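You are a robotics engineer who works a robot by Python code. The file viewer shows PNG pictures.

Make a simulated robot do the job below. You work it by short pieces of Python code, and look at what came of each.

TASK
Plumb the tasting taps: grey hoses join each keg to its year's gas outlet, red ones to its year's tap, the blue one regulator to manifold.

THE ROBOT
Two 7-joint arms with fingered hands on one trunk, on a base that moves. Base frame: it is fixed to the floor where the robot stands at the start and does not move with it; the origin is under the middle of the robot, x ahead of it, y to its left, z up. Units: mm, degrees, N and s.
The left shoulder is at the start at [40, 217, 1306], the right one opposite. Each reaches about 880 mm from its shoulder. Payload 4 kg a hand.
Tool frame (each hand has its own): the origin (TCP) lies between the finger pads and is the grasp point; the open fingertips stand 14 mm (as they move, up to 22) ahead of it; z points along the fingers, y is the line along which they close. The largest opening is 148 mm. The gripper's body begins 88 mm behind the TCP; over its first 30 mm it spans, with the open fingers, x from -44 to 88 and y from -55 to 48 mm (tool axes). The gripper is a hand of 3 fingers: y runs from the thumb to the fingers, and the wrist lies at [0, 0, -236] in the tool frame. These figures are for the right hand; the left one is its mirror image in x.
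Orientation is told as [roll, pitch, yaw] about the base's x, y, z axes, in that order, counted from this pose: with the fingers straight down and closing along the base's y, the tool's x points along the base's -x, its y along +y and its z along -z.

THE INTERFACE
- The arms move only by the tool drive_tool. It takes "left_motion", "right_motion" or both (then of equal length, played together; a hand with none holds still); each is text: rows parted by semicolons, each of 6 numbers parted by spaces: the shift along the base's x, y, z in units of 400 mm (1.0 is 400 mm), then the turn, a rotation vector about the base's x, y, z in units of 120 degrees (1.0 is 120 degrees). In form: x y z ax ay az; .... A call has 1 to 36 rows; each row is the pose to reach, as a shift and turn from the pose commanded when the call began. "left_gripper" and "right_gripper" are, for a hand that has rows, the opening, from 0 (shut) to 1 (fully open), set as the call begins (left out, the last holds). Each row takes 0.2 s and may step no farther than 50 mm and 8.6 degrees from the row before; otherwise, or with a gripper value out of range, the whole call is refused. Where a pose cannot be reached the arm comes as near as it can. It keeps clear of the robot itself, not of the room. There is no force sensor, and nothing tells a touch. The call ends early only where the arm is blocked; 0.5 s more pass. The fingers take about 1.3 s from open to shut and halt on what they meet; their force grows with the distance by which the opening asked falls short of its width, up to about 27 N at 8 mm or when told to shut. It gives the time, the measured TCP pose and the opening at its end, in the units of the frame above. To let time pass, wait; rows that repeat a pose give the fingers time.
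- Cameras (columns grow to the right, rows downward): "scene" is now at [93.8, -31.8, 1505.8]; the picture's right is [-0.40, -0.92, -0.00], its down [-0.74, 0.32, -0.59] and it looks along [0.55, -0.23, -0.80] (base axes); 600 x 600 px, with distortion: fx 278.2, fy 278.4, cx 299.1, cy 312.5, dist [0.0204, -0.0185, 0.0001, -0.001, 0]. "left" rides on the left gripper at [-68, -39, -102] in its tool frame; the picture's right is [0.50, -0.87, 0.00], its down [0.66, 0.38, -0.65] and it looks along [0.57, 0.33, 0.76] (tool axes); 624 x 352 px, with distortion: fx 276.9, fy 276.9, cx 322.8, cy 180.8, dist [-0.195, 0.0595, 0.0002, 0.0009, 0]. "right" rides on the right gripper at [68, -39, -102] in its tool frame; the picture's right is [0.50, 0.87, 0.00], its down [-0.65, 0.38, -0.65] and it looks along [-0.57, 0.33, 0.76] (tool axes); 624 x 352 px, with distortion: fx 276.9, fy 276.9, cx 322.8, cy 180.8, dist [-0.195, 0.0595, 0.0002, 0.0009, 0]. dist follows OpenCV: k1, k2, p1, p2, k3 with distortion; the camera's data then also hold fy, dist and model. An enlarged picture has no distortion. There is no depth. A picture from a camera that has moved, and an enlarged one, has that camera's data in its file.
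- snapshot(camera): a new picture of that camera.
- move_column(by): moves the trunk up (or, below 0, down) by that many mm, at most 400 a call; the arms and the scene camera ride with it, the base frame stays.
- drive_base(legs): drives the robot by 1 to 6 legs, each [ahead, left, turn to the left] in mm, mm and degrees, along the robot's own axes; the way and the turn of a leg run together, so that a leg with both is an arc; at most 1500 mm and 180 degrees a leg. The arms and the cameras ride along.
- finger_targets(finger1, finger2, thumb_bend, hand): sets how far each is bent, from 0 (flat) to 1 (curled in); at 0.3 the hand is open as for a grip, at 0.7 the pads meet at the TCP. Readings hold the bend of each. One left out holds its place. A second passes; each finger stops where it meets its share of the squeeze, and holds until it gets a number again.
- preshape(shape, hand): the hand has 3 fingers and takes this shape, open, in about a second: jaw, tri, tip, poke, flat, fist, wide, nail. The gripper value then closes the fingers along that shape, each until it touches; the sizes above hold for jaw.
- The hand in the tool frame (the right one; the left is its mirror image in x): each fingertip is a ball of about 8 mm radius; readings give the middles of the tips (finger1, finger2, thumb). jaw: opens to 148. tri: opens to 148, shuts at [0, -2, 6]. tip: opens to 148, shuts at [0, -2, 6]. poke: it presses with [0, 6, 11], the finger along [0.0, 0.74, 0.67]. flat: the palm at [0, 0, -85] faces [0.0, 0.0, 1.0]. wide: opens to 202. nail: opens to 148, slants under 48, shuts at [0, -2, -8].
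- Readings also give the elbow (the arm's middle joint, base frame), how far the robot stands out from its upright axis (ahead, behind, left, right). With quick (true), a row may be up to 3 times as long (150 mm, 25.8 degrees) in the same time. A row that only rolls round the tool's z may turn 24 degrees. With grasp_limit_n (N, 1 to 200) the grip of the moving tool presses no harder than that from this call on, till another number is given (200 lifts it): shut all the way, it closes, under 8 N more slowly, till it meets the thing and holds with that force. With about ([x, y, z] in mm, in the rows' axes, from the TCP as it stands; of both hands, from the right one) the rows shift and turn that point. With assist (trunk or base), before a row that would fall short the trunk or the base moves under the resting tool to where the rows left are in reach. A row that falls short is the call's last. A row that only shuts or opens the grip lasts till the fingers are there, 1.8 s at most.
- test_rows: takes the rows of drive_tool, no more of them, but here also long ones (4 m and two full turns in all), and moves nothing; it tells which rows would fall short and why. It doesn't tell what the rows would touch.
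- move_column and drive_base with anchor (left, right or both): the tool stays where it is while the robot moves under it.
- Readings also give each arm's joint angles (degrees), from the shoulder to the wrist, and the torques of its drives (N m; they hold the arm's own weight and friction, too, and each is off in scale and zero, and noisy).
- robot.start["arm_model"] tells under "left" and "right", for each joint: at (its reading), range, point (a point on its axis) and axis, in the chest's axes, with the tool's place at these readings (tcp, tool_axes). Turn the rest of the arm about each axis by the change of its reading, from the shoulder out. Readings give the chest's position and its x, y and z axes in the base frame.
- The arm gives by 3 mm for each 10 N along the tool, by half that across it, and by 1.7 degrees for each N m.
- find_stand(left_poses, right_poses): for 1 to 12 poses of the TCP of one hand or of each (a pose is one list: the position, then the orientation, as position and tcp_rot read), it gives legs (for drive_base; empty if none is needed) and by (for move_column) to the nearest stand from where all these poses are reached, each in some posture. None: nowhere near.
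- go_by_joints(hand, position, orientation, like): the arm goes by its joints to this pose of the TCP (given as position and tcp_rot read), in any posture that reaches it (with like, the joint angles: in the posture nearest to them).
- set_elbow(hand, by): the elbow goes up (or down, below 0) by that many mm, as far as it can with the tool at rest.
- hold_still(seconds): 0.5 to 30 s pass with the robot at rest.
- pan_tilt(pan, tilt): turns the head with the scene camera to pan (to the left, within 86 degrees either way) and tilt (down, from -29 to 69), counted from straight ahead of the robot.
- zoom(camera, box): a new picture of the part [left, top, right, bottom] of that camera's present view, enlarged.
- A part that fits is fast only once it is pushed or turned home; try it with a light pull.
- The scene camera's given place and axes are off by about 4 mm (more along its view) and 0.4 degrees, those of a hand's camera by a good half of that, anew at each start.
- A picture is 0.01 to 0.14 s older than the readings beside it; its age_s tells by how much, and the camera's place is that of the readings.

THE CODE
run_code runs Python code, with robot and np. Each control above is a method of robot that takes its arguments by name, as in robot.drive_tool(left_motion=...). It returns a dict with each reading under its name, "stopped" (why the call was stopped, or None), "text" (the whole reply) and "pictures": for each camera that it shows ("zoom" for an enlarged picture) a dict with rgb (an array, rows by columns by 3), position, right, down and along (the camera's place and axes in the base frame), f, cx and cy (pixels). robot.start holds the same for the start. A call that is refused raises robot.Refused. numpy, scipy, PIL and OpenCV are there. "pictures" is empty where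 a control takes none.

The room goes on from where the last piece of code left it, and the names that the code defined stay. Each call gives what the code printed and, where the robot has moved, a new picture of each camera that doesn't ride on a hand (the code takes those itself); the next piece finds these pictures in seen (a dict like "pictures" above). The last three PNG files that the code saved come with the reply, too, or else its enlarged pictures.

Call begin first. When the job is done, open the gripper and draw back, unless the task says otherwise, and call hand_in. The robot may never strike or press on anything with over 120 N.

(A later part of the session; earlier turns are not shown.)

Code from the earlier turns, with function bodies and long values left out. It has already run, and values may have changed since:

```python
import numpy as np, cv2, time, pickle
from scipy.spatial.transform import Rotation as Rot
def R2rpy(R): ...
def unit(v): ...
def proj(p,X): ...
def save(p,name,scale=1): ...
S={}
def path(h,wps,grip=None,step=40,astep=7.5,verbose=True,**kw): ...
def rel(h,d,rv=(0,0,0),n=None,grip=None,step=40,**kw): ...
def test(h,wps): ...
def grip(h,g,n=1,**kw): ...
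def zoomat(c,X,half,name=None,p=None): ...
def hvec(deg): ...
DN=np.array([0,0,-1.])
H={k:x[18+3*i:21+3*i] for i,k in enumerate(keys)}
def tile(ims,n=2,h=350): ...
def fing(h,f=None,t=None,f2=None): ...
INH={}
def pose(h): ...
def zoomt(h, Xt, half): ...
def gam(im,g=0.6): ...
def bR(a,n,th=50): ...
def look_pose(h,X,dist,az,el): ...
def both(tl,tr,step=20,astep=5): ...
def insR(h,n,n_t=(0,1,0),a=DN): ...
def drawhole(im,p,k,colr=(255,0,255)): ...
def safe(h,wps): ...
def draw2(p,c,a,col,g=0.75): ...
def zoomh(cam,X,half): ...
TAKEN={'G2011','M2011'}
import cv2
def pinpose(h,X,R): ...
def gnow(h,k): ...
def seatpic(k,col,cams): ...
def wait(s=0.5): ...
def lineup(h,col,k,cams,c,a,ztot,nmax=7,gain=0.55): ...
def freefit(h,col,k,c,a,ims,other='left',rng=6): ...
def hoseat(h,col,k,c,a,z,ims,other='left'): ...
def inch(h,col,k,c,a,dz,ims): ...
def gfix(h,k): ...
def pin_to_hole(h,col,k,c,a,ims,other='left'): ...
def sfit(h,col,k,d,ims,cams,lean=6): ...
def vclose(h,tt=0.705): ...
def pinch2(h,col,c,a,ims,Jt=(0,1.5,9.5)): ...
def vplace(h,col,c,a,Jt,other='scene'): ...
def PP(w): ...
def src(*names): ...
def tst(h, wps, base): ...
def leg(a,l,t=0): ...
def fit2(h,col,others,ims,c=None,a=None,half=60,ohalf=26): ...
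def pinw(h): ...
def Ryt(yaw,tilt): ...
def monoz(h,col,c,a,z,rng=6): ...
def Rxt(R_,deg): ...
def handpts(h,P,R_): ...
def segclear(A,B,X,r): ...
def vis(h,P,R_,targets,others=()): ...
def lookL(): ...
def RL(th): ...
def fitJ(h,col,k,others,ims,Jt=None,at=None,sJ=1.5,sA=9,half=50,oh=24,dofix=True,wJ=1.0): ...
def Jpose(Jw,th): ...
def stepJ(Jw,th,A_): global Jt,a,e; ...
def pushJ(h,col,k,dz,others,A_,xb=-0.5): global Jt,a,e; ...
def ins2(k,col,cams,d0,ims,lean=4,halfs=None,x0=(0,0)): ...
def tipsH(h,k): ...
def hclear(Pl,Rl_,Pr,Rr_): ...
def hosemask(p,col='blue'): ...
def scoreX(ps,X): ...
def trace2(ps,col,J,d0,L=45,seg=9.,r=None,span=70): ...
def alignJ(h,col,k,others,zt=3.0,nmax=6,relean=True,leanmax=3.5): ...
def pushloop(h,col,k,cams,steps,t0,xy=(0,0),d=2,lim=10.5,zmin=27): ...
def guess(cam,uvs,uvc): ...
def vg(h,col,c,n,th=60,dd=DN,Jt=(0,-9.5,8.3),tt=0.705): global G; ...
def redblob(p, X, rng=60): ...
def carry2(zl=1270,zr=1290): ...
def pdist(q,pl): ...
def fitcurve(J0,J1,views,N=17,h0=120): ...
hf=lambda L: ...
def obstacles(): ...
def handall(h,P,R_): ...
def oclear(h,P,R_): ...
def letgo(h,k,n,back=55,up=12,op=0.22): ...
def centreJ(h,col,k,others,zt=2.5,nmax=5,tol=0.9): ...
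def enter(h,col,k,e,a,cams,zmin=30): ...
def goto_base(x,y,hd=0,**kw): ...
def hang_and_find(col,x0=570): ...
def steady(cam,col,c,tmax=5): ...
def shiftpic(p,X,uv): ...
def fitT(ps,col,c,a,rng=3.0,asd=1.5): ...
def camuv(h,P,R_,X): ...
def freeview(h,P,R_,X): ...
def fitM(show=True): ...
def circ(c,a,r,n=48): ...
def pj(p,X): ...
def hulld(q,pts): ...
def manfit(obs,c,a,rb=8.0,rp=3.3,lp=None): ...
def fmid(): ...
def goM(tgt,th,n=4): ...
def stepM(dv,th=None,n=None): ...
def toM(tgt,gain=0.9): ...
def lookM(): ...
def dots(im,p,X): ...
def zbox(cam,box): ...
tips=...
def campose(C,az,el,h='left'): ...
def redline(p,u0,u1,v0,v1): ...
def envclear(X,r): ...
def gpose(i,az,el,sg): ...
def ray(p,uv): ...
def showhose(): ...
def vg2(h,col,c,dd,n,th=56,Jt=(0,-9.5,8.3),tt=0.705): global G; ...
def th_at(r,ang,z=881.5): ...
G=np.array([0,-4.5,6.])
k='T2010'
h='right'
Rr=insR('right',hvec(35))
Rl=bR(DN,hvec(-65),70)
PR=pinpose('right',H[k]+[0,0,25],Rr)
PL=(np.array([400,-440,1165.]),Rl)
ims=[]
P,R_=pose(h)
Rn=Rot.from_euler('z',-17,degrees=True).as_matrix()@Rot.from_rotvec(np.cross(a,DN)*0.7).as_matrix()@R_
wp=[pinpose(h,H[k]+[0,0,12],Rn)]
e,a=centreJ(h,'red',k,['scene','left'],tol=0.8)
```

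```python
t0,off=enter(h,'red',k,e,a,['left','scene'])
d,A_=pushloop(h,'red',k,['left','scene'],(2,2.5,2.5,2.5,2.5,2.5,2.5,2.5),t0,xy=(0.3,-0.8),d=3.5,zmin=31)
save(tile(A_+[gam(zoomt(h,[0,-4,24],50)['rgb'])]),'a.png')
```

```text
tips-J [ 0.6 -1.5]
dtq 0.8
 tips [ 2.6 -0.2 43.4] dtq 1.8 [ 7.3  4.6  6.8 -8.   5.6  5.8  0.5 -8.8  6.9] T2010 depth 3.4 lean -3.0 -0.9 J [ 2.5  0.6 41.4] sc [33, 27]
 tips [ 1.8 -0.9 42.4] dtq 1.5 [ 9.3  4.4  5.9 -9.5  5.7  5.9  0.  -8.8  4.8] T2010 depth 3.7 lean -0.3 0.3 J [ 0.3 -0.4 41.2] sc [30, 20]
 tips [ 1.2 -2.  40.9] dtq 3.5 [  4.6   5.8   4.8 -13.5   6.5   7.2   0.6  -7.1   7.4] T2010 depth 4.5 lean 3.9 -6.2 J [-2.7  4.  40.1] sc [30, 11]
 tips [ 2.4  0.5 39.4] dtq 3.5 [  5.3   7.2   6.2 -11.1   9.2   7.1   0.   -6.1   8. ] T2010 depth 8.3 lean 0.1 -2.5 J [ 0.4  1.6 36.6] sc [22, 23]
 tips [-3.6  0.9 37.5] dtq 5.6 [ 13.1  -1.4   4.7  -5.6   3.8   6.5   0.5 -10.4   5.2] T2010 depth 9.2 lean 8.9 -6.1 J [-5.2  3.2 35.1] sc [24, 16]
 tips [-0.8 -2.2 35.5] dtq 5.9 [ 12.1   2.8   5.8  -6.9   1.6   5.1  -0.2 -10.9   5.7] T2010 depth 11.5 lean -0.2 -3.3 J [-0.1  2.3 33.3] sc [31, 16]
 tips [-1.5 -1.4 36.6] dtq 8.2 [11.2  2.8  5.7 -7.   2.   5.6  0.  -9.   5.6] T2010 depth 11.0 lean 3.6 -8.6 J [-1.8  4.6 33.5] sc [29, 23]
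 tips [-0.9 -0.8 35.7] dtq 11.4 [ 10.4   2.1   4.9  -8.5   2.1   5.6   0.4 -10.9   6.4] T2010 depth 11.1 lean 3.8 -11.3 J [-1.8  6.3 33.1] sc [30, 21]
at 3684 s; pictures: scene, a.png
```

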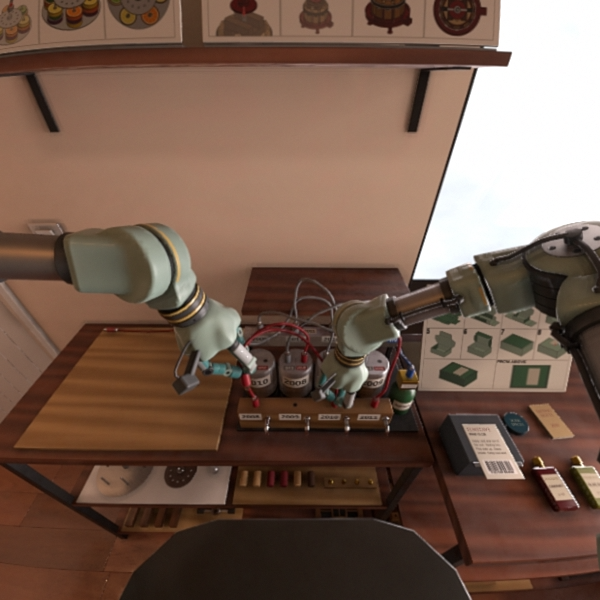

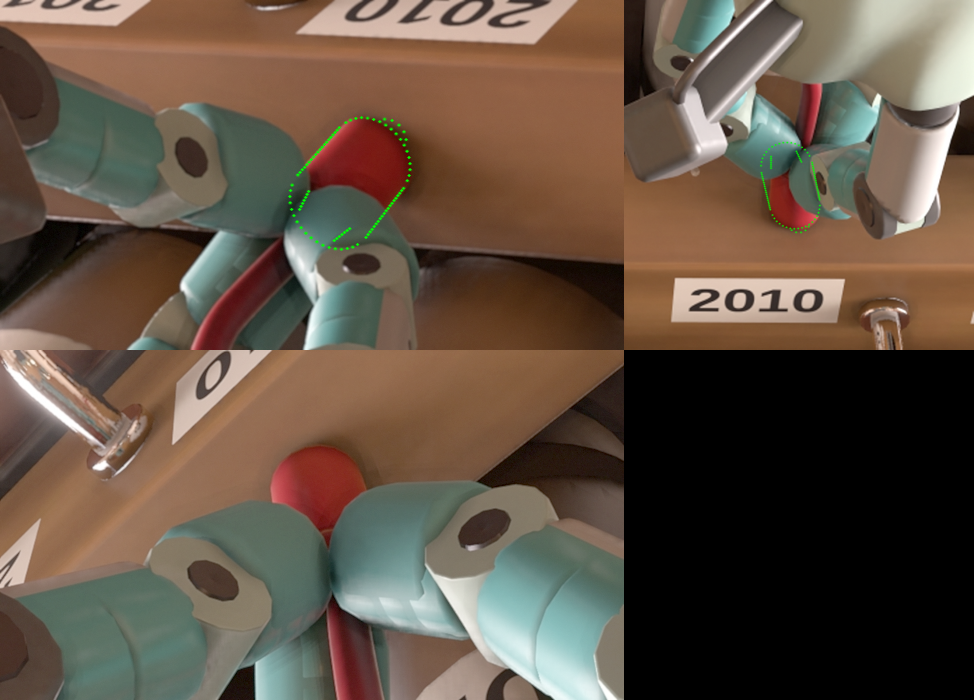

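```python
rel(h,[0,0,4],n=2); letgo(h,k,hvec(18),back=60,up=25); rel(h,[-10,-30,25],n=4); wait(1)
A_=[]; ins2(k,'red',['left','scene'],10.5,A_); save(tile(A_),'a.png'); print(tips('left').ravel())
```

```text
unloaded [ 0.3 -3.9 43.4]
T2010 depth 10.1 lean -1.6 1.1 J [ 1.1 -0.8 34.8] sc [45, 53]
[ -5.4   5.8   6.6   7.1   5.1   7.   -0.4 -11.8   8.3]
at 3693 s; pictures: scene, a.png
```

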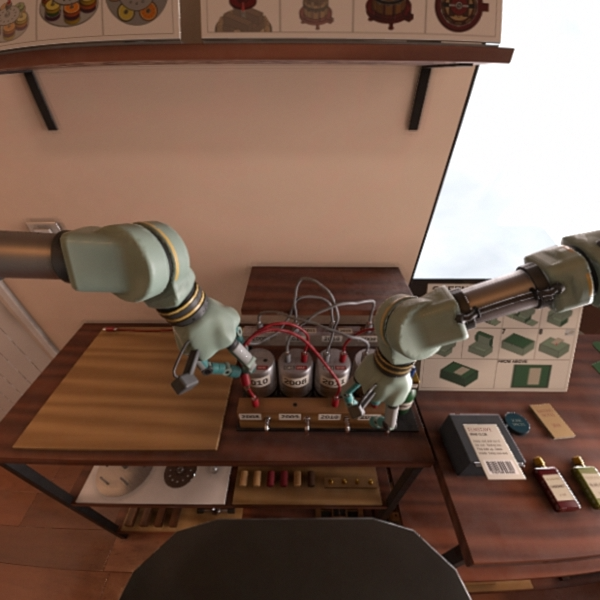

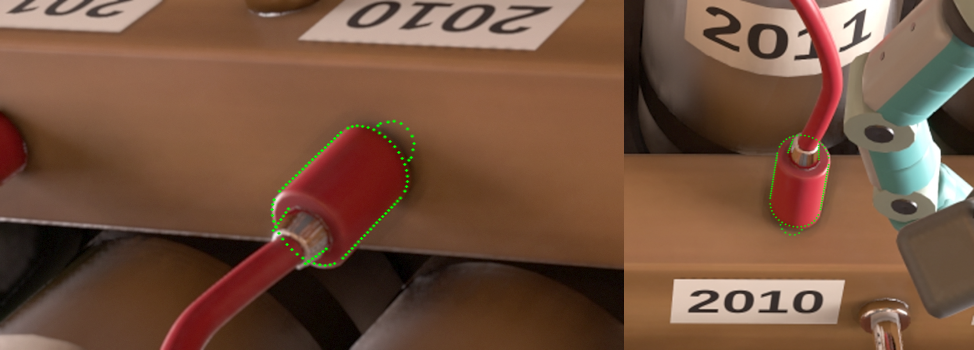

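```python
rel('right',[-30,-30,20],n=4)
for az,dist in ((58,350),(50,330),(65,370)):
    Pq,Rq=look_pose('right',H[k]+[0,0,4],dist,az,5); wp=[(Pq+[10,0,70],Rq),(Pq,Rq)]; t=test('right',wp); print(az,Pq.round(),R2rpy(Rq).round(),t[:60].replace('\n',' '))
    if t.startswith('every'): break
safe('right',wp); path('right',wp,grip=0.45,step=16); wait(1)
im=[cv2.rotate(gam(zoomh('right',H[kk]+[0,0,10],18 if kk!='T2011' else 22)['rgb']),cv2.ROTATE_180) for kk in ('T2010','T2008','T2011')]
save(tile(im),'a.png')
```

```text
58 [ 336. -815.  960.] [ 26. -37.  19.] every row is in reach right fingertips at the last pose, as 
right at [ 336.8 -814.3  959.3] rpy [ 25.9 -37.2  19.3] err [ 0.38  0.78 -0.38] 0.1 gap 66.2
at 3701 s; pictures: scene, a.png
```

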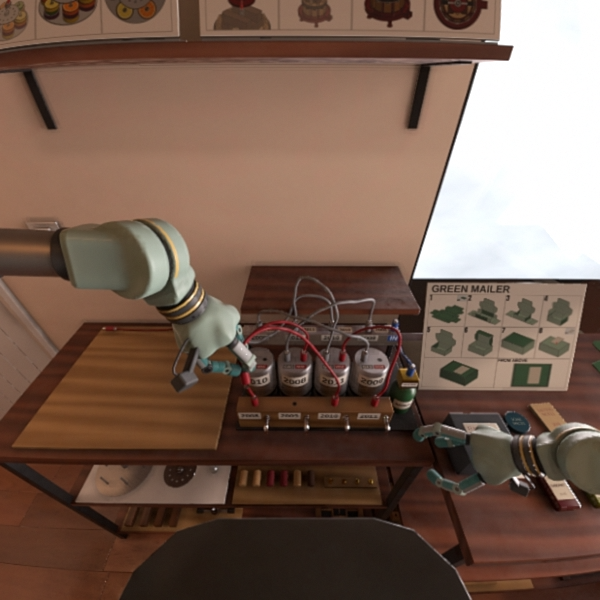

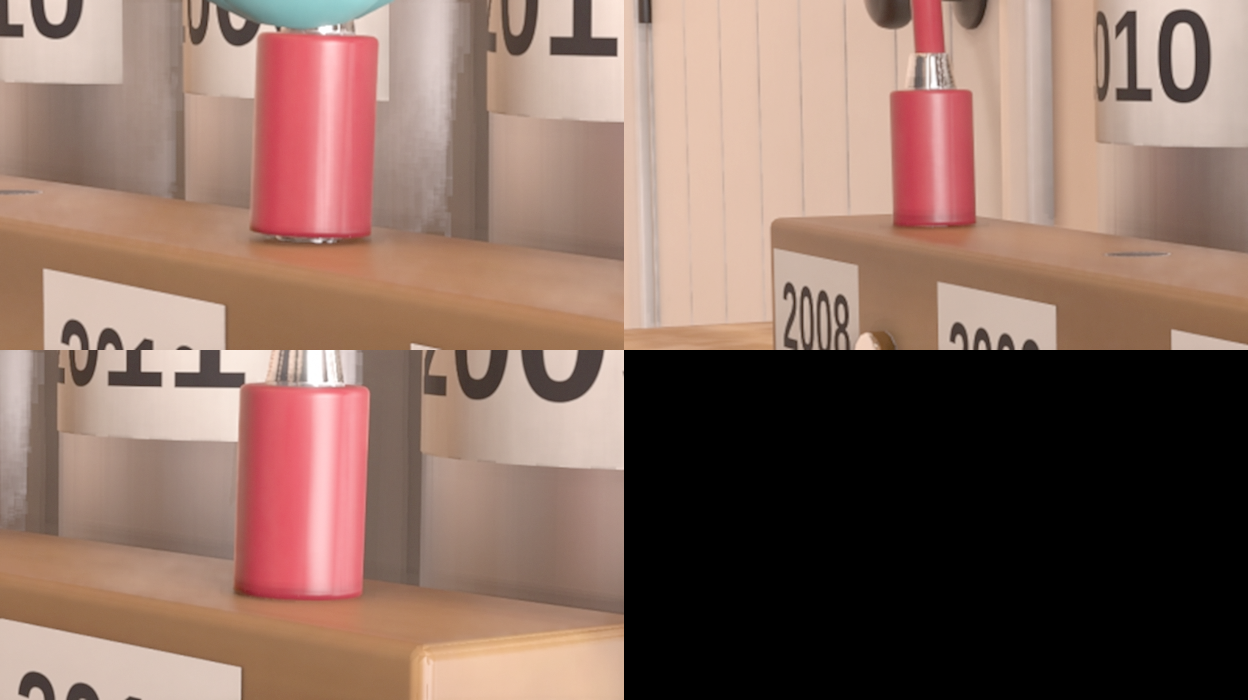

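```python
def ringon(h,k,n,th=80,zt=37.5,op=0.28,back=55):
    global G
    G=np.array([0,-0.5,6.]); R_=bR(DN,hvec(n),th); g=H[k]+[0,0,zt]
    wp=[(g-back*hvec(n)+[0,0,25]-R_@G,R_),(g-18*hvec(n)+[0,0,4]-R_@G,R_),(g-R_@G,R_)]; safe(h,wp)
    path(h,wp[:1],grip=op,step=14,verbose=False); path(h,wp[1:],step=7,verbose=False); wait(0.6)
    for i in range(3):
        e=gnow(h,k)-g; print('ring err',e.round(1))
        if np.linalg.norm(e)<1.2: break
        rel(h,-e*0.85,n=2); wait(0.5)
    return gam(zoomt(h,[0,-4,20],60)['rgb'])
rel('right',[0,10,90],n=6)
i1=ringon('right',k,20); save(tile([i1,gam(zoomh('left',H[k]+[0,0,25],35)['rgb'])]),'a.png')
```

```text
right at [ 402.1 -646.5 1008.1] rpy [ 10.2   0.1 -69.7] err [ 0.47 -0.32 -3.8 ] 0.4 gap 41.2
ring err [2.8 1.2 2. ]
ring err [-0.4 -0.8  0.8]
at 3711 s; pictures: scene, a.png
```

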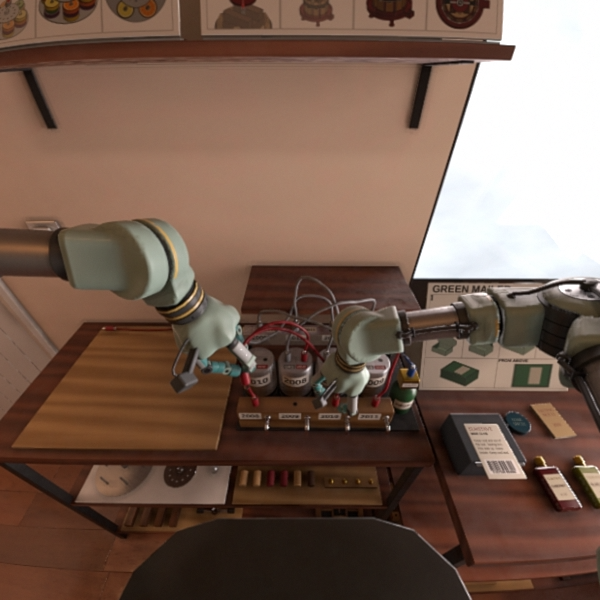

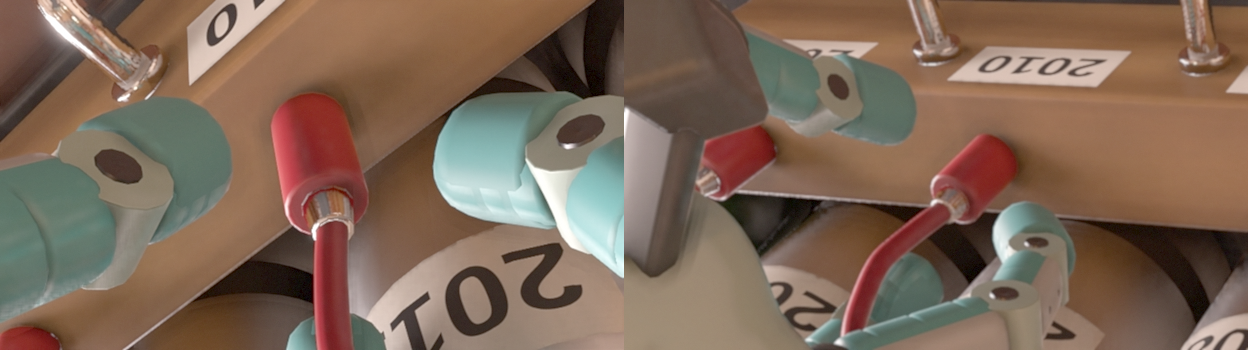

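```python
fing(h,0.66,0.655); fing(h,0.705,0.705); wait(0.4); print(tips(h).ravel(),tipsH(h,k).mean(0).round(1))
t0=S[h+'_joint torques'][0]
d,A_=pushloop(h,'red',k,['left','scene'],(3,3,3,2.5,2.5,2.5),t0,xy=(0.3,-0.8),d=10.5,zmin=30,lim=9)
save(tile(A_+[gam(zoomt(h,[0,-4,24],50)['rgb'])]),'a.png')
```

```text
[  8.3   5.2   6.   -8.5   4.9   7.4  -0.6 -10.2   6.8] [ 0.8 -0.5 37.3]
 tips [ 0.3 -0.1 37. ] dtq 0.2 [ 8.4  5.9  6.  -9.4  6.1  7.2 -0.2 -7.4  6.3] T2010 depth 11.5 lean 2.2 -4.5 J [-0.9  2.3 33.3] sc [25, 25]
 tips [-0.7 -0.3 34. ] dtq 1.5 [  8.2   4.3   5.9 -10.    5.6   7.3  -0.2 -12.7   6.7] T2010 depth 11.8 lean 10.4 -5.3 J [-5.4  2.8 32.5] sc [14, 20]
 tips [ 1.1  0.9 33.8] dtq 2.5 [ 10.    5.9   6.1 -10.2   5.7   7.2   0.3  -8.6   4. ] T2010 depth 11.6 lean 12.0 -3.2 J [-6.4  1.8 32.6] sc [15, 25]
 tips [ 0.5 -0.1 32.8] dtq 4.2 [  8.4   4.6   6.  -10.1   6.4   7.   -0.4  -8.8   7.1] T2010 depth 11.8 lean 5.5 -7.9 J [-2.6  4.2 32.7] sc [21, 14]
 tips [-1.7 -0.4 34. ] dtq 7.3 [  8.9   2.    6.2  -8.6   3.    6.1   0.7 -10.2   5.1] T2010 depth 11.7 lean 6.3 -5.4 J [-3.2  3.1 32.9] sc [21, 16]
 tips [-0.8  0.  33. ] dtq 7.7 [ 8.7  2.7  5.9 -8.7  4.1  6.   0.2 -9.   5.5] T2010 depth 11.7 lean 6.9 -3.9 J [-3.7  2.4 32.8] sc [21, 15]
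at 3725 s; pictures: scene, a.png
```

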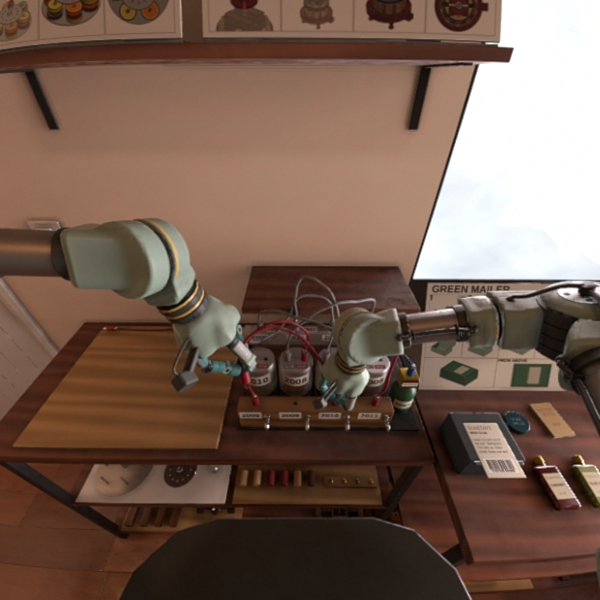

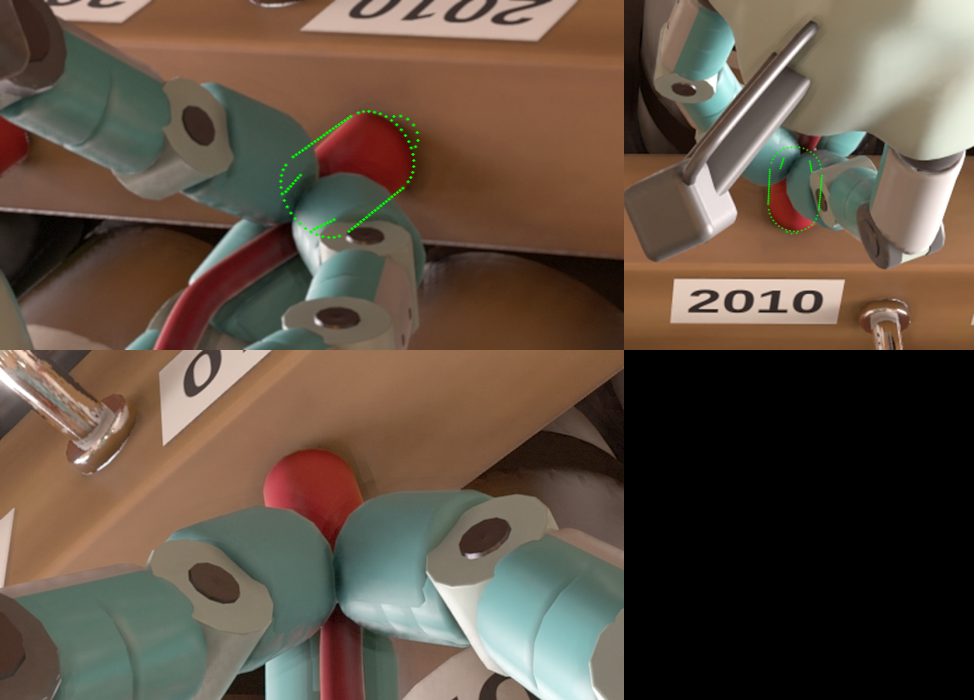

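```python
def letgo2(h,k,n,t0,back=55,up=15,op=0.22):
    for i in range(5):
        rel(h,[0,0,3],n=2); wait(0.4); dt=t0-S[h+'_joint torques'][0]
        if dt<2.5: break
    print('unloaded after',3*(i+1),'dtq %.1f'%dt,tipsH(h,k).mean(0).round(1)); grip(h,op,3); wait(0.5)
    rel(h,[0,0,6],n=2); rel(h,-unit(n)*back+[0,0,up],n=8); wait(0.5); TAKEN.add(k)
letgo2(h,k,hvec(20),t0,back=60,up=25); rel(h,[-30,-70,20],n=6)
Pq,Rq=look_pose('right',H[k]+[0,0,4],350,58,5); wp=[(Pq+[10,0,70],Rq),(Pq,Rq)]; safe('right',wp); path('right',wp,grip=0.5,step=16); wait(1)
im=[cv2.rotate(gam(zoomh('right',H[kk]+[0,0,10],18)['rgb']),cv2.ROTATE_180) for kk in ('T2010','T2008')]
save(tile(im),'a.png')
```

```text
unloaded after 9 dtq 1.8 [-0.  -0.3 33.8]
right at [ 337.7 -814.8  958.9] rpy [ 25.8 -37.2  19.2] err [ 1.28  0.28 -0.78] 0.1 gap 73.4
at 3741 s; pictures: scene, a.png
```

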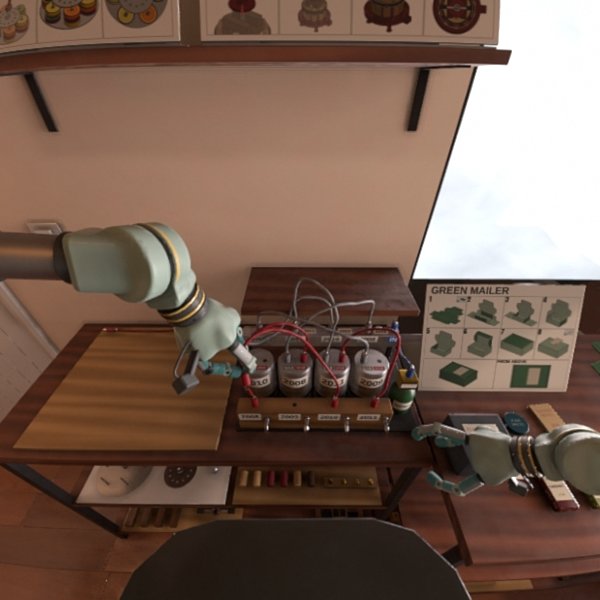

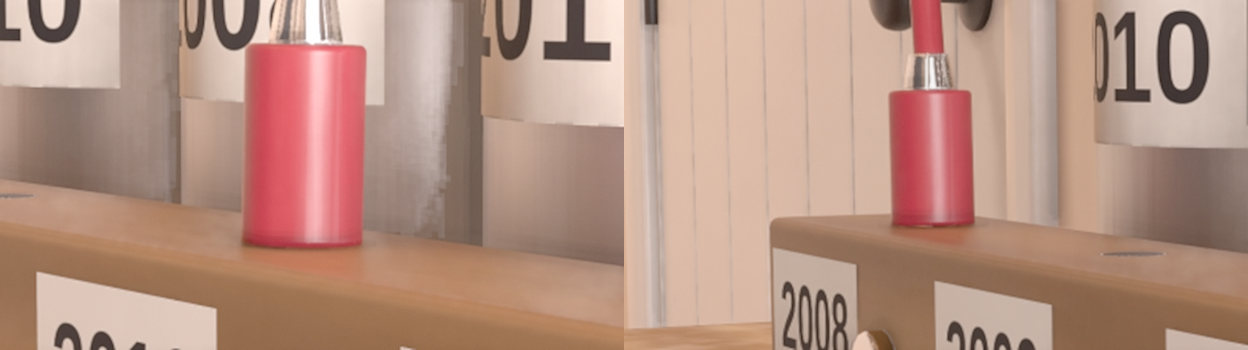

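```python
k='W2010'; h='left'
Pq,Rq=look_pose('right',H[k]+[0,0,20],400,56,13); wp=[(np.array([345,-790,1060.]),pose('right')[1]),(Pq,Rq)]; safe('right',wp); path('right',wp,grip=0.55,step=16)
Rk=bR(DN,hvec(0),72); Pk=H[k]+[0,0,45+14]-Rk@np.array([0,-3,12])
wp=[(np.array([420,-470,1130.]),bR(DN,hvec(-25),70)),(np.array([455,-468,1100.]),Rk),(Pk+[-35,0,8],Rk)]; safe(h,wp+[(Pk,Rk)])
path(h,wp,step=8,astep=3); wait(1); print(tips(h).ravel())
e,a=fitJ(h,'red',k,['right'],ims,Jt=(0,-3,12),at=(0.03,-0.2,0.98),sJ=2.5,sA=8,wJ=0.3)
save(tile(ims+[cv2.rotate(gam(zoomh('right',H[k]+[-20,0,60],100)['rgb']),cv2.ROTATE_180),zoomat('scene',H[k]+[-30,-40,50],90)['rgb']]),'a.png')
```

```text
right at [ 389.7 -683.4 1082.8] rpy [ 20.  -30.6  20.4] err [ 0.02 -1.87 -0.07] 0.2 gap 80.4
left at [ 503.3 -460.2 1088.3] rpy [ 17.8   0.4 -90. ] err [0.5  0.47 0.33] 0.4 gap 3.9
[ -7.1   6.    5.9   7.1   5.1   7.    0.7 -10.4   7.4]
pin [-28.2   2.5  26. ] lean [7.7 5.4] J [-34.2  -1.7  70.3] Jt [-2.1 -2.5  8.4] at [ 0.09 -0.18  0.98] [22, 50] tq 17.0 [ -7.1   6.    5.9   7.1   5.1   7.    0.7 -10.4   7.4]
at 3755 s; pictures: scene, a.png
```

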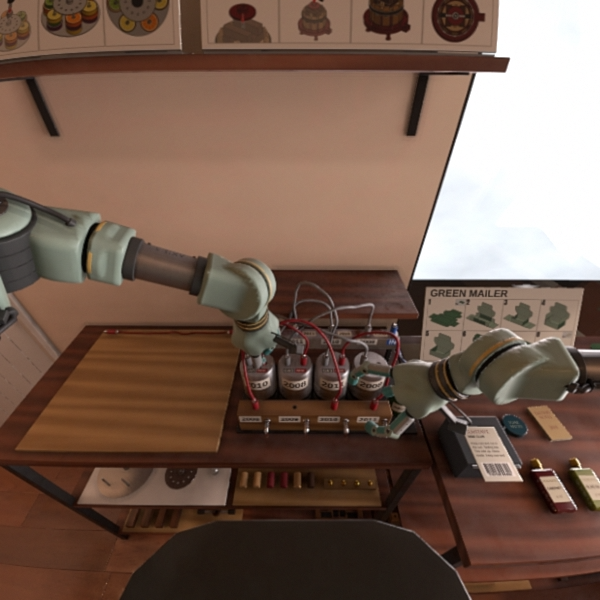

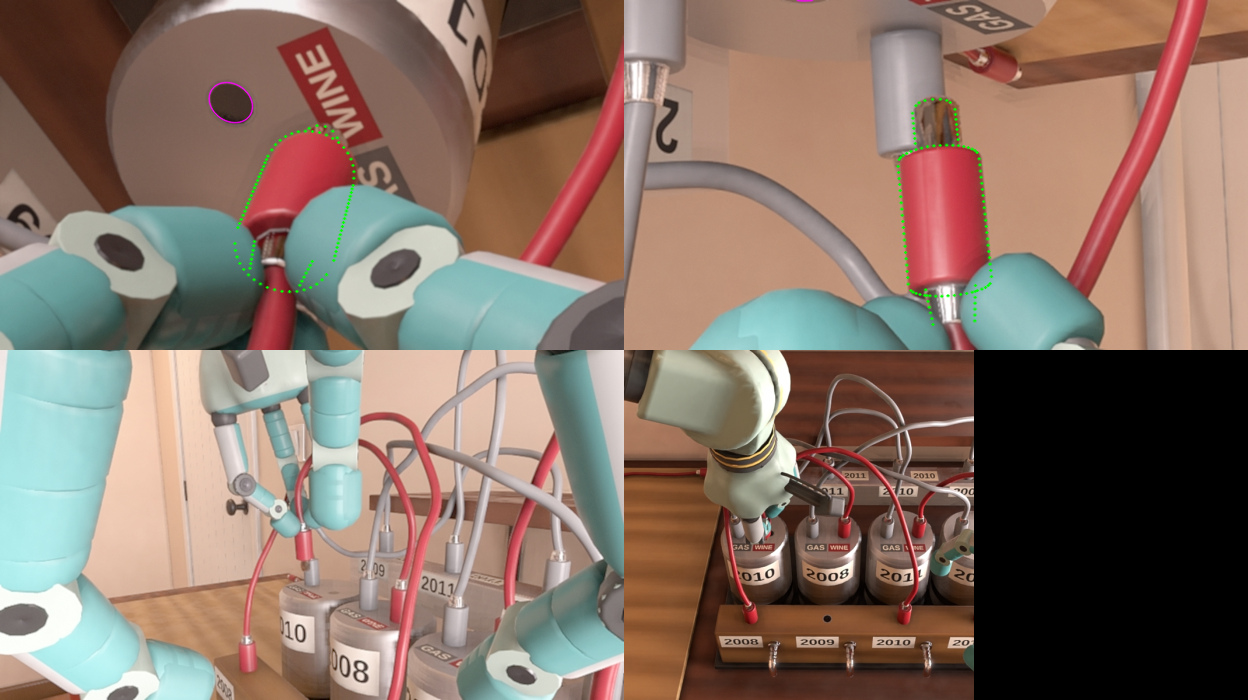

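```python
P,R_=pose(h); Rn=Rot.from_rotvec(np.cross(a,DN)*0.5).as_matrix()@R_
wp=[pinpose(h,H[k]+[-1,-0.5,9],Rn)]; safe(h,wp); path(h,wp,step=5,astep=2); wait(1)
e,a=centreJ(h,'red',k,['right'],tol=0.8); print(tipsH(h,k).round(1))
save(tile(ims+[cv2.rotate(gam(zoomh('right',H[k]+[-20,0,60],100)['rgb']),cv2.ROTATE_180)]),'a.png')
```

```text
left at [ 534.3 -458.8 1072.1] rpy [ 14.   -2.4 -89.9] err [-0.69  2.08  1.1 ] 0.1 gap 3.8
left no holes
pin [-1.4  0.6  8.8] lean [3.7 1.9] J [-4.3 -0.9 53.6] Jt [-1.9 -2.1  8.4] at [ 0.07 -0.18  0.98] [18, 43] tq 17.75 [ -7.1   6.    5.9   7.1   5.1   7.    0.7 -10.4   7.4]
left no holes
pin [-1.2 -2.7  5.4] lean [3.7 2.2] J [-4.1 -4.4 50.2] Jt [-2.5 -3.2  7.5] at [ 0.08 -0.18  0.98] [27, 42] tq 16.88 [ -7.1   6.    5.9   7.1   5.1   7.    0.7 -10.4   7.4]
left no holes
pin [0.9 1.6 2.5] lean [2.8 0.7] J [-1.3  1.  47.4] Jt [-0.5 -0.1  8.6] at [ 0.05 -0.19  0.98] [4, 43] tq 16.02 [ -7.1   6.    5.9   7.1   5.1   7.    0.7 -10.4   7.4]
left no holes
pin [-1.  -0.6  2.2] lean [1.8 0.4] J [-2.4 -0.9 47.1] Jt [-0.7 -1.1  9.1] at [ 0.05 -0.21  0.98] [23, 44] tq 16.95 [ -7.1   6.    5.9   7.1   5.1   7.    0.7 -10.4   7.4]
left no holes
pin [-0.7  0.   2.1] lean [ 0.7 -0.2] J [-1.3  0.2 47. ] Jt [-0.4 -0.7  9. ] at [ 0.04 -0.23  0.97] [24, 44] tq 16.97 [ -7.1   6.    5.9   7.1   5.1   7.    0.7 -10.4   7.4]
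left no holes
[[  4.5  -6.2  51.9]
 [  3.8   7.9  50. ]
 [-11.1   1.3  46.2]]
at 3776 s; pictures: scene, a.png
```

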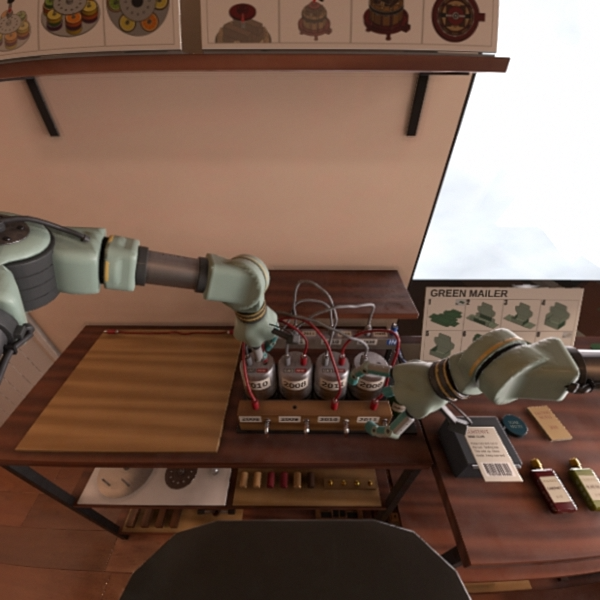

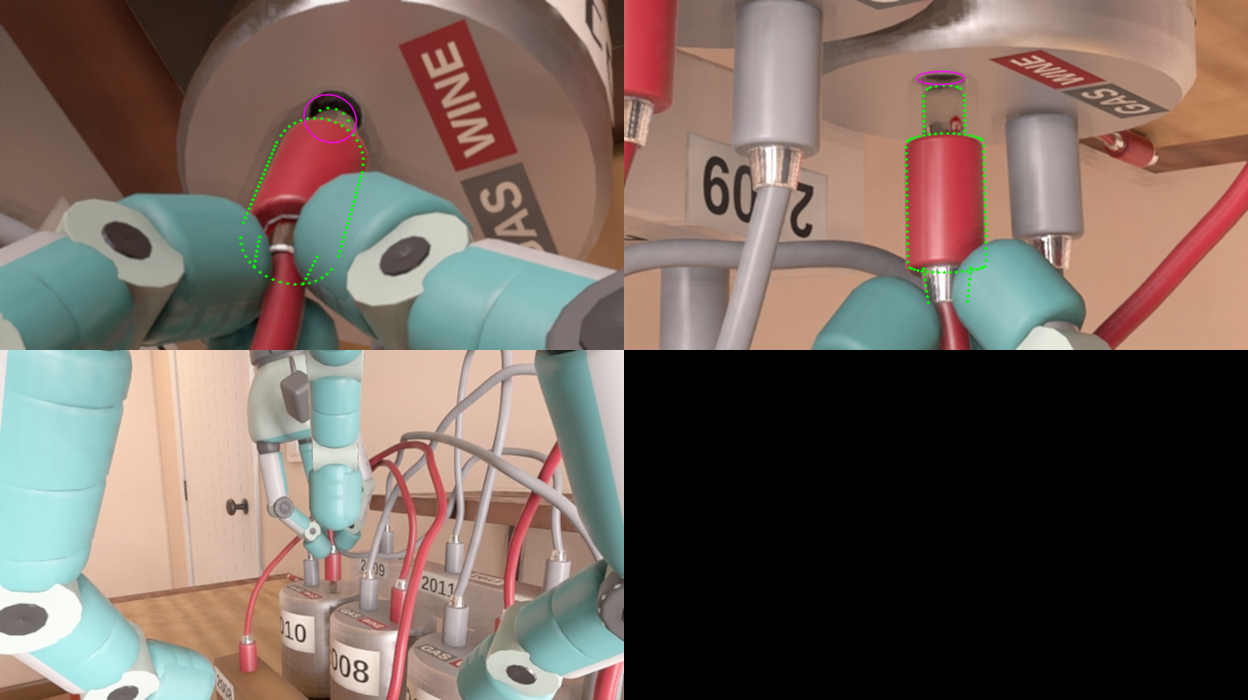

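```python
t0,off=enter(h,'red',k,e,a,['right'])
d,A_=pushloop(h,'red',k,['right','left'],(2,2.5,2.5,2.5,2.5,2.5,2.5,2.5),t0,xy=(0.2,0.6),d=3.5,zmin=29.5)
save(tile(A_),'a.png')
```

```text
left no holes
tips-J [0.4 0.8]
left no holes
left no holes
dtq 2.0
left no holes
left no holes
 tips [-1.3  1.7 46.1] dtq 4.8 [ -7.4   2.4   6.    8.2   0.1   5.6  -0.5 -11.9   7.2] left no holes
W2010 depth 1.0 lean -4.2 -5.5 J [ 3.5  4.  43.6] sc [17, 9]
left no holes
left no holes
 tips [-1.9  1.1 44.6] dtq 5.5 [ -8.1   2.3   5.9   6.1  -2.    4.6   0.6 -15.2   5.3] left no holes
W2010 depth 0.8 lean -5.4 -3.6 J [ 4.7  2.8 43.8] sc [20, 19]
left no holes
left no holes
 tips [ 3.2 -2.2 45. ] dtq 6.9 [-9.   7.5  7.4  6.   4.3  4.7  0.5 -9.1  5.4] left no holes
W2010 depth -0.5 lean -7.2 4.8 J [ 6.2 -4.2 44.9] sc [18, 9]
left no holes
left no holes
 tips [ 3.3 -1.4 44.5] dtq 7.4 [-9.   7.5  7.4  6.   4.3  4.7  0.5 -9.1  5.4] left no holes
W2010 depth 0.1 lean -8.1 2.5 J [ 6.8 -2.4 44.3] sc [18, 11]
left no holes
left no holes
 tips [ 0.3 -1.6 45.4] dtq 9.8 [-10.    7.1   7.6   6.4   4.7   3.9   0.1  -7.7   5.2] left no holes
W2010 depth -0.1 lean -7.3 2.6 J [ 6.6 -2.3 44.6] sc [20, 10]
left no holes
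left no holes
 tips [-1.6 -0.1 45. ] dtq 11.9 [ -9.4   6.    7.1   6.4   3.1   5.4   0.3 -10.1   5.1] left no holes
W2010 depth 0.9 lean -7.8 -1.8 J [ 6.4  1.2 43.6] sc [16, 17]
at 3794 s; pictures: scene, a.png
```

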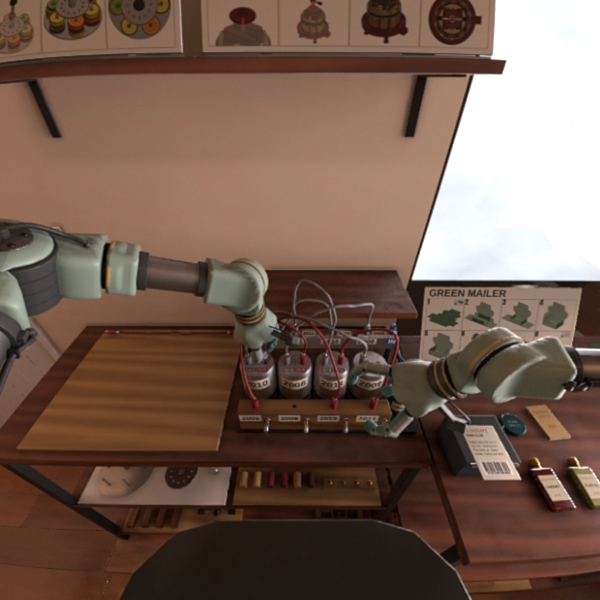

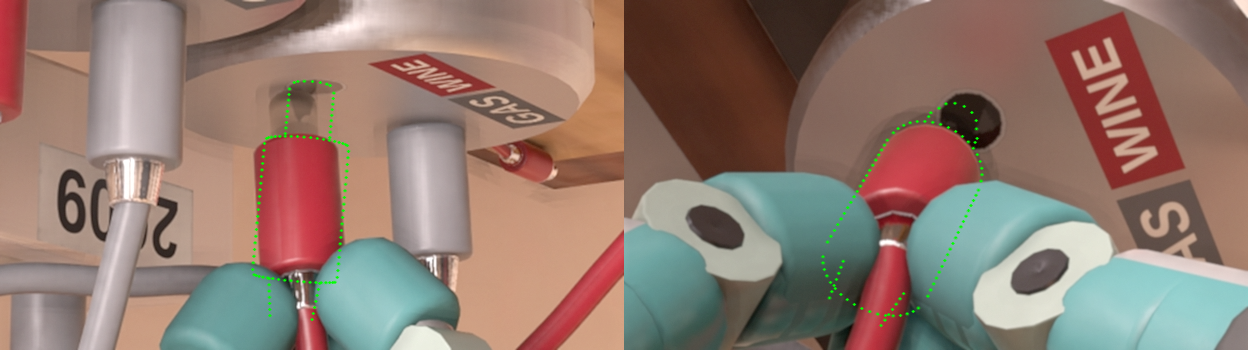

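```python
rel(h,[0,0,14],n=4); wait(0.4); print(t0-S['left_joint torques'][0]); rel(h,[0,0,14],n=4); wait(1); print(t0-S['left_joint torques'][0],tips(h).ravel())
e,a=fitJ(h,'red',k,['right'],ims,Jt=(-0.5,-0.5,8.5),at=(0.04,-0.1,0.98),sJ=2,sA=9,wJ=0.4); print(tipsH(h,k).round(1))
save(tile(ims),'a.png')
```

```text
2.259999999999998
0.21999999999999886 [-9.4  6.   7.1  4.9  3.4  4.7 -0.1 -9.9  7.1]
pin [7.4 3.3 9.5] lean [8.5 0.7] J [ 0.8  2.8 53.9] Jt [-0.9 -1.2  7.2] at [ 0.05 -0.1   0.99] [18, 43] tq 16.75 [-9.4  6.   7.1  4.9  3.4  4.7 -0.1 -9.9  7.1]
[[ 7.6 -5.7 56.1]
 [ 4.5  8.7 57.2]
 [-7.8  3.5 51.9]]
at 3798 s; pictures: scene, a.png
```

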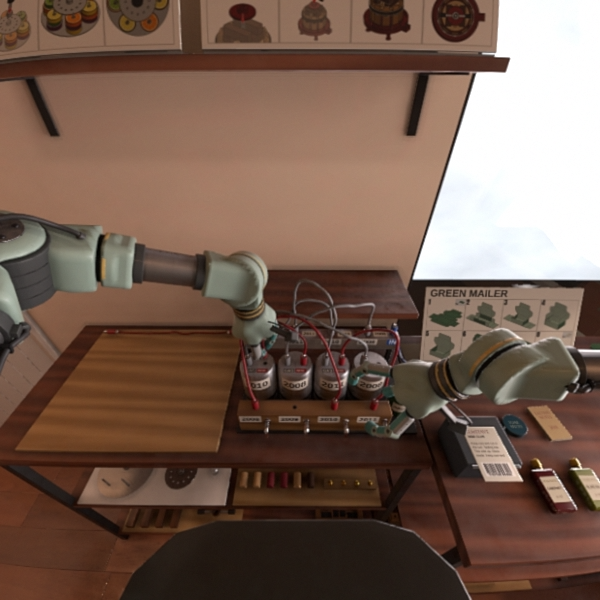

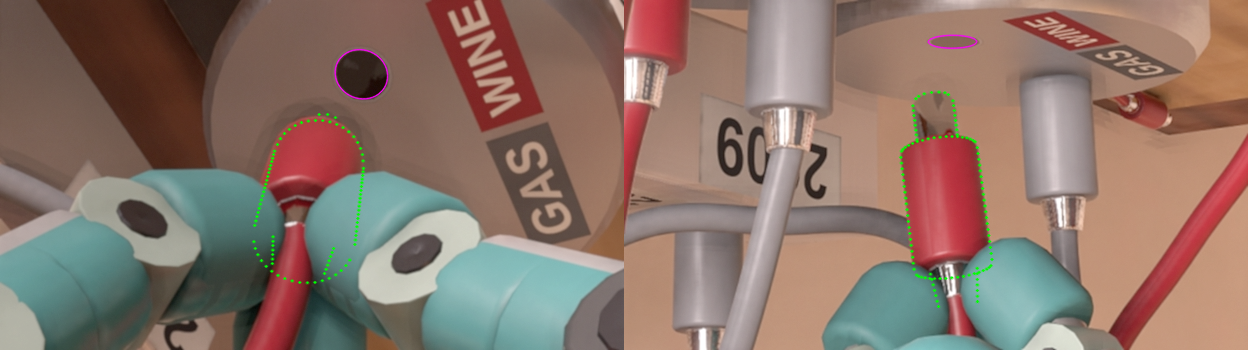

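```python
ct,at=INH[h]; Jt_=ct-20.7*at
V=zoomt(h,Jt_+24*at,50); P,R_=V['tcp']; W=zoomh('right',P+R_@(Jt_+26*at),24)
save(tile([gam(V['rgb']),gam(W['rgb'])]),'a.png'); print(proj(V,H[k]),proj(W,H[k]))
```

```text
[357.15  72.23] [328.73  33.44]
at 3798 s; pictures: a.png
```

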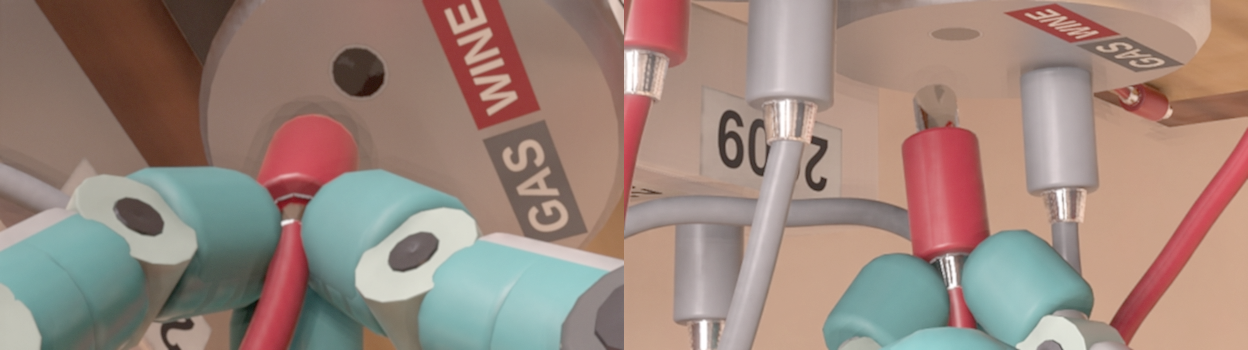

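```python
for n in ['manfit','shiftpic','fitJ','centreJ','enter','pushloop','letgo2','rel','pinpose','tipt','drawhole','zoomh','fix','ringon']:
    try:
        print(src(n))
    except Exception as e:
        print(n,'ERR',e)
print(k,h,pose('left'),pose('right'))
print(INH)
```

```text
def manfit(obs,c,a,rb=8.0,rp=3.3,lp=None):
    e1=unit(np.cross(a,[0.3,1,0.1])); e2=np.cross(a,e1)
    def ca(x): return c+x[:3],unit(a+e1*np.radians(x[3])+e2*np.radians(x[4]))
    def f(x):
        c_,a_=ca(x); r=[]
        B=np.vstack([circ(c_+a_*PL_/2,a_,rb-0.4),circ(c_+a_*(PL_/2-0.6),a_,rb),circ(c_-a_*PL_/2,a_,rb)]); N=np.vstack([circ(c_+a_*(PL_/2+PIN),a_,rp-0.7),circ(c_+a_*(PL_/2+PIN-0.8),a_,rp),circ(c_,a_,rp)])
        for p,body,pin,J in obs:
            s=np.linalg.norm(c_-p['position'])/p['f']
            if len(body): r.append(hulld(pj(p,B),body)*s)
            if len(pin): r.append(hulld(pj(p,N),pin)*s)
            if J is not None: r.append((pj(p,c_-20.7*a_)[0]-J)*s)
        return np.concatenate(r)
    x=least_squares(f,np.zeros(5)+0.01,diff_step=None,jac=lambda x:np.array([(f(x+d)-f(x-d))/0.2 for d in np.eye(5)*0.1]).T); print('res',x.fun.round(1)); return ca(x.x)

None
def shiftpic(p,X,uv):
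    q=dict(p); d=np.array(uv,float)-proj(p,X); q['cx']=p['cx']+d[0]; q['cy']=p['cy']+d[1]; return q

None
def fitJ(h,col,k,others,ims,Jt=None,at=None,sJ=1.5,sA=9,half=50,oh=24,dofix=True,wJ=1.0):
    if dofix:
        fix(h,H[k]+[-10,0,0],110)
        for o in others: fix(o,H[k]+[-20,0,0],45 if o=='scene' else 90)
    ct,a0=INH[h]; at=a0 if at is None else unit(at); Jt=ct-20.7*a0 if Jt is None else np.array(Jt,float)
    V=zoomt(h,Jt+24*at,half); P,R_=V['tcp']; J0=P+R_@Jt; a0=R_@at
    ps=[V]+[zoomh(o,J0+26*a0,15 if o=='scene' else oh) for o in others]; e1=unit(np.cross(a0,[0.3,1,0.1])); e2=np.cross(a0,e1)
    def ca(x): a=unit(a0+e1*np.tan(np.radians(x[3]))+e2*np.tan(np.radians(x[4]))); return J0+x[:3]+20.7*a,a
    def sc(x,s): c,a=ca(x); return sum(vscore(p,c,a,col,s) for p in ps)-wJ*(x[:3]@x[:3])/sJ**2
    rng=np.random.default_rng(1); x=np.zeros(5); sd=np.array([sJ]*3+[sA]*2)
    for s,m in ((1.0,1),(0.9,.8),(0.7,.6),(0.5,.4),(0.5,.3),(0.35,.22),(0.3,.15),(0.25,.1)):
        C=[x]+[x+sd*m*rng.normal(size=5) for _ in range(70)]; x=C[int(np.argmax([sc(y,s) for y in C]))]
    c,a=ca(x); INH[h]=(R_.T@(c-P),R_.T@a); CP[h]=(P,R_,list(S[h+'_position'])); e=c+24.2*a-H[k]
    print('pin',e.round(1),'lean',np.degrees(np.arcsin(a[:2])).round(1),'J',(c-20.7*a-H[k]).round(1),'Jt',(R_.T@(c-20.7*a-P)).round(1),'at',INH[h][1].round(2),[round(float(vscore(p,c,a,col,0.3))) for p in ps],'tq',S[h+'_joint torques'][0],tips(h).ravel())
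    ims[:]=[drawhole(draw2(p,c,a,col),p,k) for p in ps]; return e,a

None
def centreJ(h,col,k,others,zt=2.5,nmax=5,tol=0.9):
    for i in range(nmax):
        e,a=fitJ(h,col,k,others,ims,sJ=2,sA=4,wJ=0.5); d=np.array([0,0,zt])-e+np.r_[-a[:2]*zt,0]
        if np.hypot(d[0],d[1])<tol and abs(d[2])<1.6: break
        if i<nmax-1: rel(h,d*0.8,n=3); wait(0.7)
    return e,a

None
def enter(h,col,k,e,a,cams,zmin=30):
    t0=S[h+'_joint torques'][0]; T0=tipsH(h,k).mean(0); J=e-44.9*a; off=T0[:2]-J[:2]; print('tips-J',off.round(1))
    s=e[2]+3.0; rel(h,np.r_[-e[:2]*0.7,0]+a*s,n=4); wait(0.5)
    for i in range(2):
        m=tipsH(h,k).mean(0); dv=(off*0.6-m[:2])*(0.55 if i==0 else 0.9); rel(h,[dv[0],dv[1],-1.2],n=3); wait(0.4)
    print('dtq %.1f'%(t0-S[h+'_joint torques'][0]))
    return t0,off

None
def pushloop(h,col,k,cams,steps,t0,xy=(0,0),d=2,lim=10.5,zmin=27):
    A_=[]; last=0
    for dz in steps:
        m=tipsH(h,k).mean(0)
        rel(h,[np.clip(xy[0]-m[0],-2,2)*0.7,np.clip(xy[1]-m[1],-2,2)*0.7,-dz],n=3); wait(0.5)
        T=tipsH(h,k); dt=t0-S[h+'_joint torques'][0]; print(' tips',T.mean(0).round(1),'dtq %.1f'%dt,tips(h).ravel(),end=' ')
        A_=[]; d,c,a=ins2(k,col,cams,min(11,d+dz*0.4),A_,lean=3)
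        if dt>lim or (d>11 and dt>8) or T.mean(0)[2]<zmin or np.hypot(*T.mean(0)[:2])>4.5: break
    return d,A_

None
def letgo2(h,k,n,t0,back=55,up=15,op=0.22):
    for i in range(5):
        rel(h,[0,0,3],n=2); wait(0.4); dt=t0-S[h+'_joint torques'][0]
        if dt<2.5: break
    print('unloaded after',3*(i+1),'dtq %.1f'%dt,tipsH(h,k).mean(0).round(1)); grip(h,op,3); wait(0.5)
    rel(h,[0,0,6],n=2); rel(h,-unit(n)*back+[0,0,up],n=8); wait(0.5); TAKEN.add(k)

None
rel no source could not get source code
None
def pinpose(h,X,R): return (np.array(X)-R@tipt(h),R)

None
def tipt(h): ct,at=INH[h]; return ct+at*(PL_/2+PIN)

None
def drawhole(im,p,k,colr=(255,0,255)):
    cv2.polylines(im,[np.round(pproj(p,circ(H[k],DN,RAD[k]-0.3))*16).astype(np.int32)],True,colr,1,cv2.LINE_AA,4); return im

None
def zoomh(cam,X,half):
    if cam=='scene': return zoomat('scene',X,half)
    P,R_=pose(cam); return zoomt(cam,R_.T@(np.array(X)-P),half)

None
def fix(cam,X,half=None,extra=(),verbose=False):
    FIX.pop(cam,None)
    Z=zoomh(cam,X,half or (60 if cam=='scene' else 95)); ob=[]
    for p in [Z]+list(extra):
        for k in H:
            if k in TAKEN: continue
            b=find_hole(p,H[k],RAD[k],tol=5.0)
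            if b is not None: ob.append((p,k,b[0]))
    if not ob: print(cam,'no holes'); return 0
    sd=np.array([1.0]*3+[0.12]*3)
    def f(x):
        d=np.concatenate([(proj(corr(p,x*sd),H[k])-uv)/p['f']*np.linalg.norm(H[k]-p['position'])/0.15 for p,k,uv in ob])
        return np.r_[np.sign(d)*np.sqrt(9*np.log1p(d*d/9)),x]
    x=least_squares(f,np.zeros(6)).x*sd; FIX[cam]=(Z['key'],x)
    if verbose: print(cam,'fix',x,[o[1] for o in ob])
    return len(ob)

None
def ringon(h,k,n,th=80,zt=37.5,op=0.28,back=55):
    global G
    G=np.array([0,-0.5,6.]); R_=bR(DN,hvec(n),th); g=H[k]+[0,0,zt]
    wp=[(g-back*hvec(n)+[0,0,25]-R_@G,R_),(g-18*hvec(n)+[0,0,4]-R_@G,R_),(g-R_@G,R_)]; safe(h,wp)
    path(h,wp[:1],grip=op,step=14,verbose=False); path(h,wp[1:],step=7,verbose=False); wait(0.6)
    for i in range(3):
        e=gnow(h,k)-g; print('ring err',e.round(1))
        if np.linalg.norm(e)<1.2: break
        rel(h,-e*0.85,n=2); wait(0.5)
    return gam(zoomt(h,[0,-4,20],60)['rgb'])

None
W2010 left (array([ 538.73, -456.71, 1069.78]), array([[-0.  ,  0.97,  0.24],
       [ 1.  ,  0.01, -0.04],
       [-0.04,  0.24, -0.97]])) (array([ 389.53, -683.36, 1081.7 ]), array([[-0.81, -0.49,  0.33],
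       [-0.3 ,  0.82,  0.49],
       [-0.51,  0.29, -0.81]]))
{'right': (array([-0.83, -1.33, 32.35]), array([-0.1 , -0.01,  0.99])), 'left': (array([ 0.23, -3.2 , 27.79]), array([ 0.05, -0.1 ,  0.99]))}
at 3798 s; pictures: none, as the robot has not moved
```

```python
P,R_=pose('left'); ct,at=INH['left']; c0=P+R_@ct; a0=R_@at
print('c',c0-H[k],a0)
ob=[(shiftpic(V,H[k],(358,72)),[(257,180),(270,150),(280,127),(298,116),(318,115),(340,124),(355,143),(356,165)],[],(291,222)),
    (shiftpic(W,H[k],(332,34)),[(278,142),(282,200),(289,250),(353,135),(360,195),(365,232),(298,130),(336,128)],[(291,102),(334,102),(312,85)],(330,286))]
ob=[(p,np.array(b,float),np.array(n_,float),np.array(J,float)) for p,b,n_,J in ob]
c,a=manfit(ob,c0,a0,rb=7.85,rp=4.7)
print('pin',(c+24.2*a-H[k]).round(1),'lean',np.degrees(np.arcsin(a[:2])).round(1),'J',(c-20.7*a-H[k]).round(1))
save(tile([drawhole(draw2(p,c,a,'red'),p,k) for p,_,_,_ in ob]+[gam(V['rgb']),gam(W['rgb'])]),'a.png')
print(V['rgb'].shape,W['rgb'].shape)
```

```text
c [ 3.78  3.05 33.44] [ 0.15  0.01 -0.99]
res [ 0.9  0.5 -0.2 -0.2 -0.1 -0.1 -0.1  0.3  0.1  0.2 -0.3 -0.2  0.2 -0.1  0.3  0.2  0.5  0.6  0.4  0.2  0.   0.4  0.5]
pin [ 9.   5.7 10.5] lean [14.8 12.6] J [-2.5 -4.1 52.8]
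(350, 624, 3) (350, 624, 3)
at 3798 s; pictures: a.png
```

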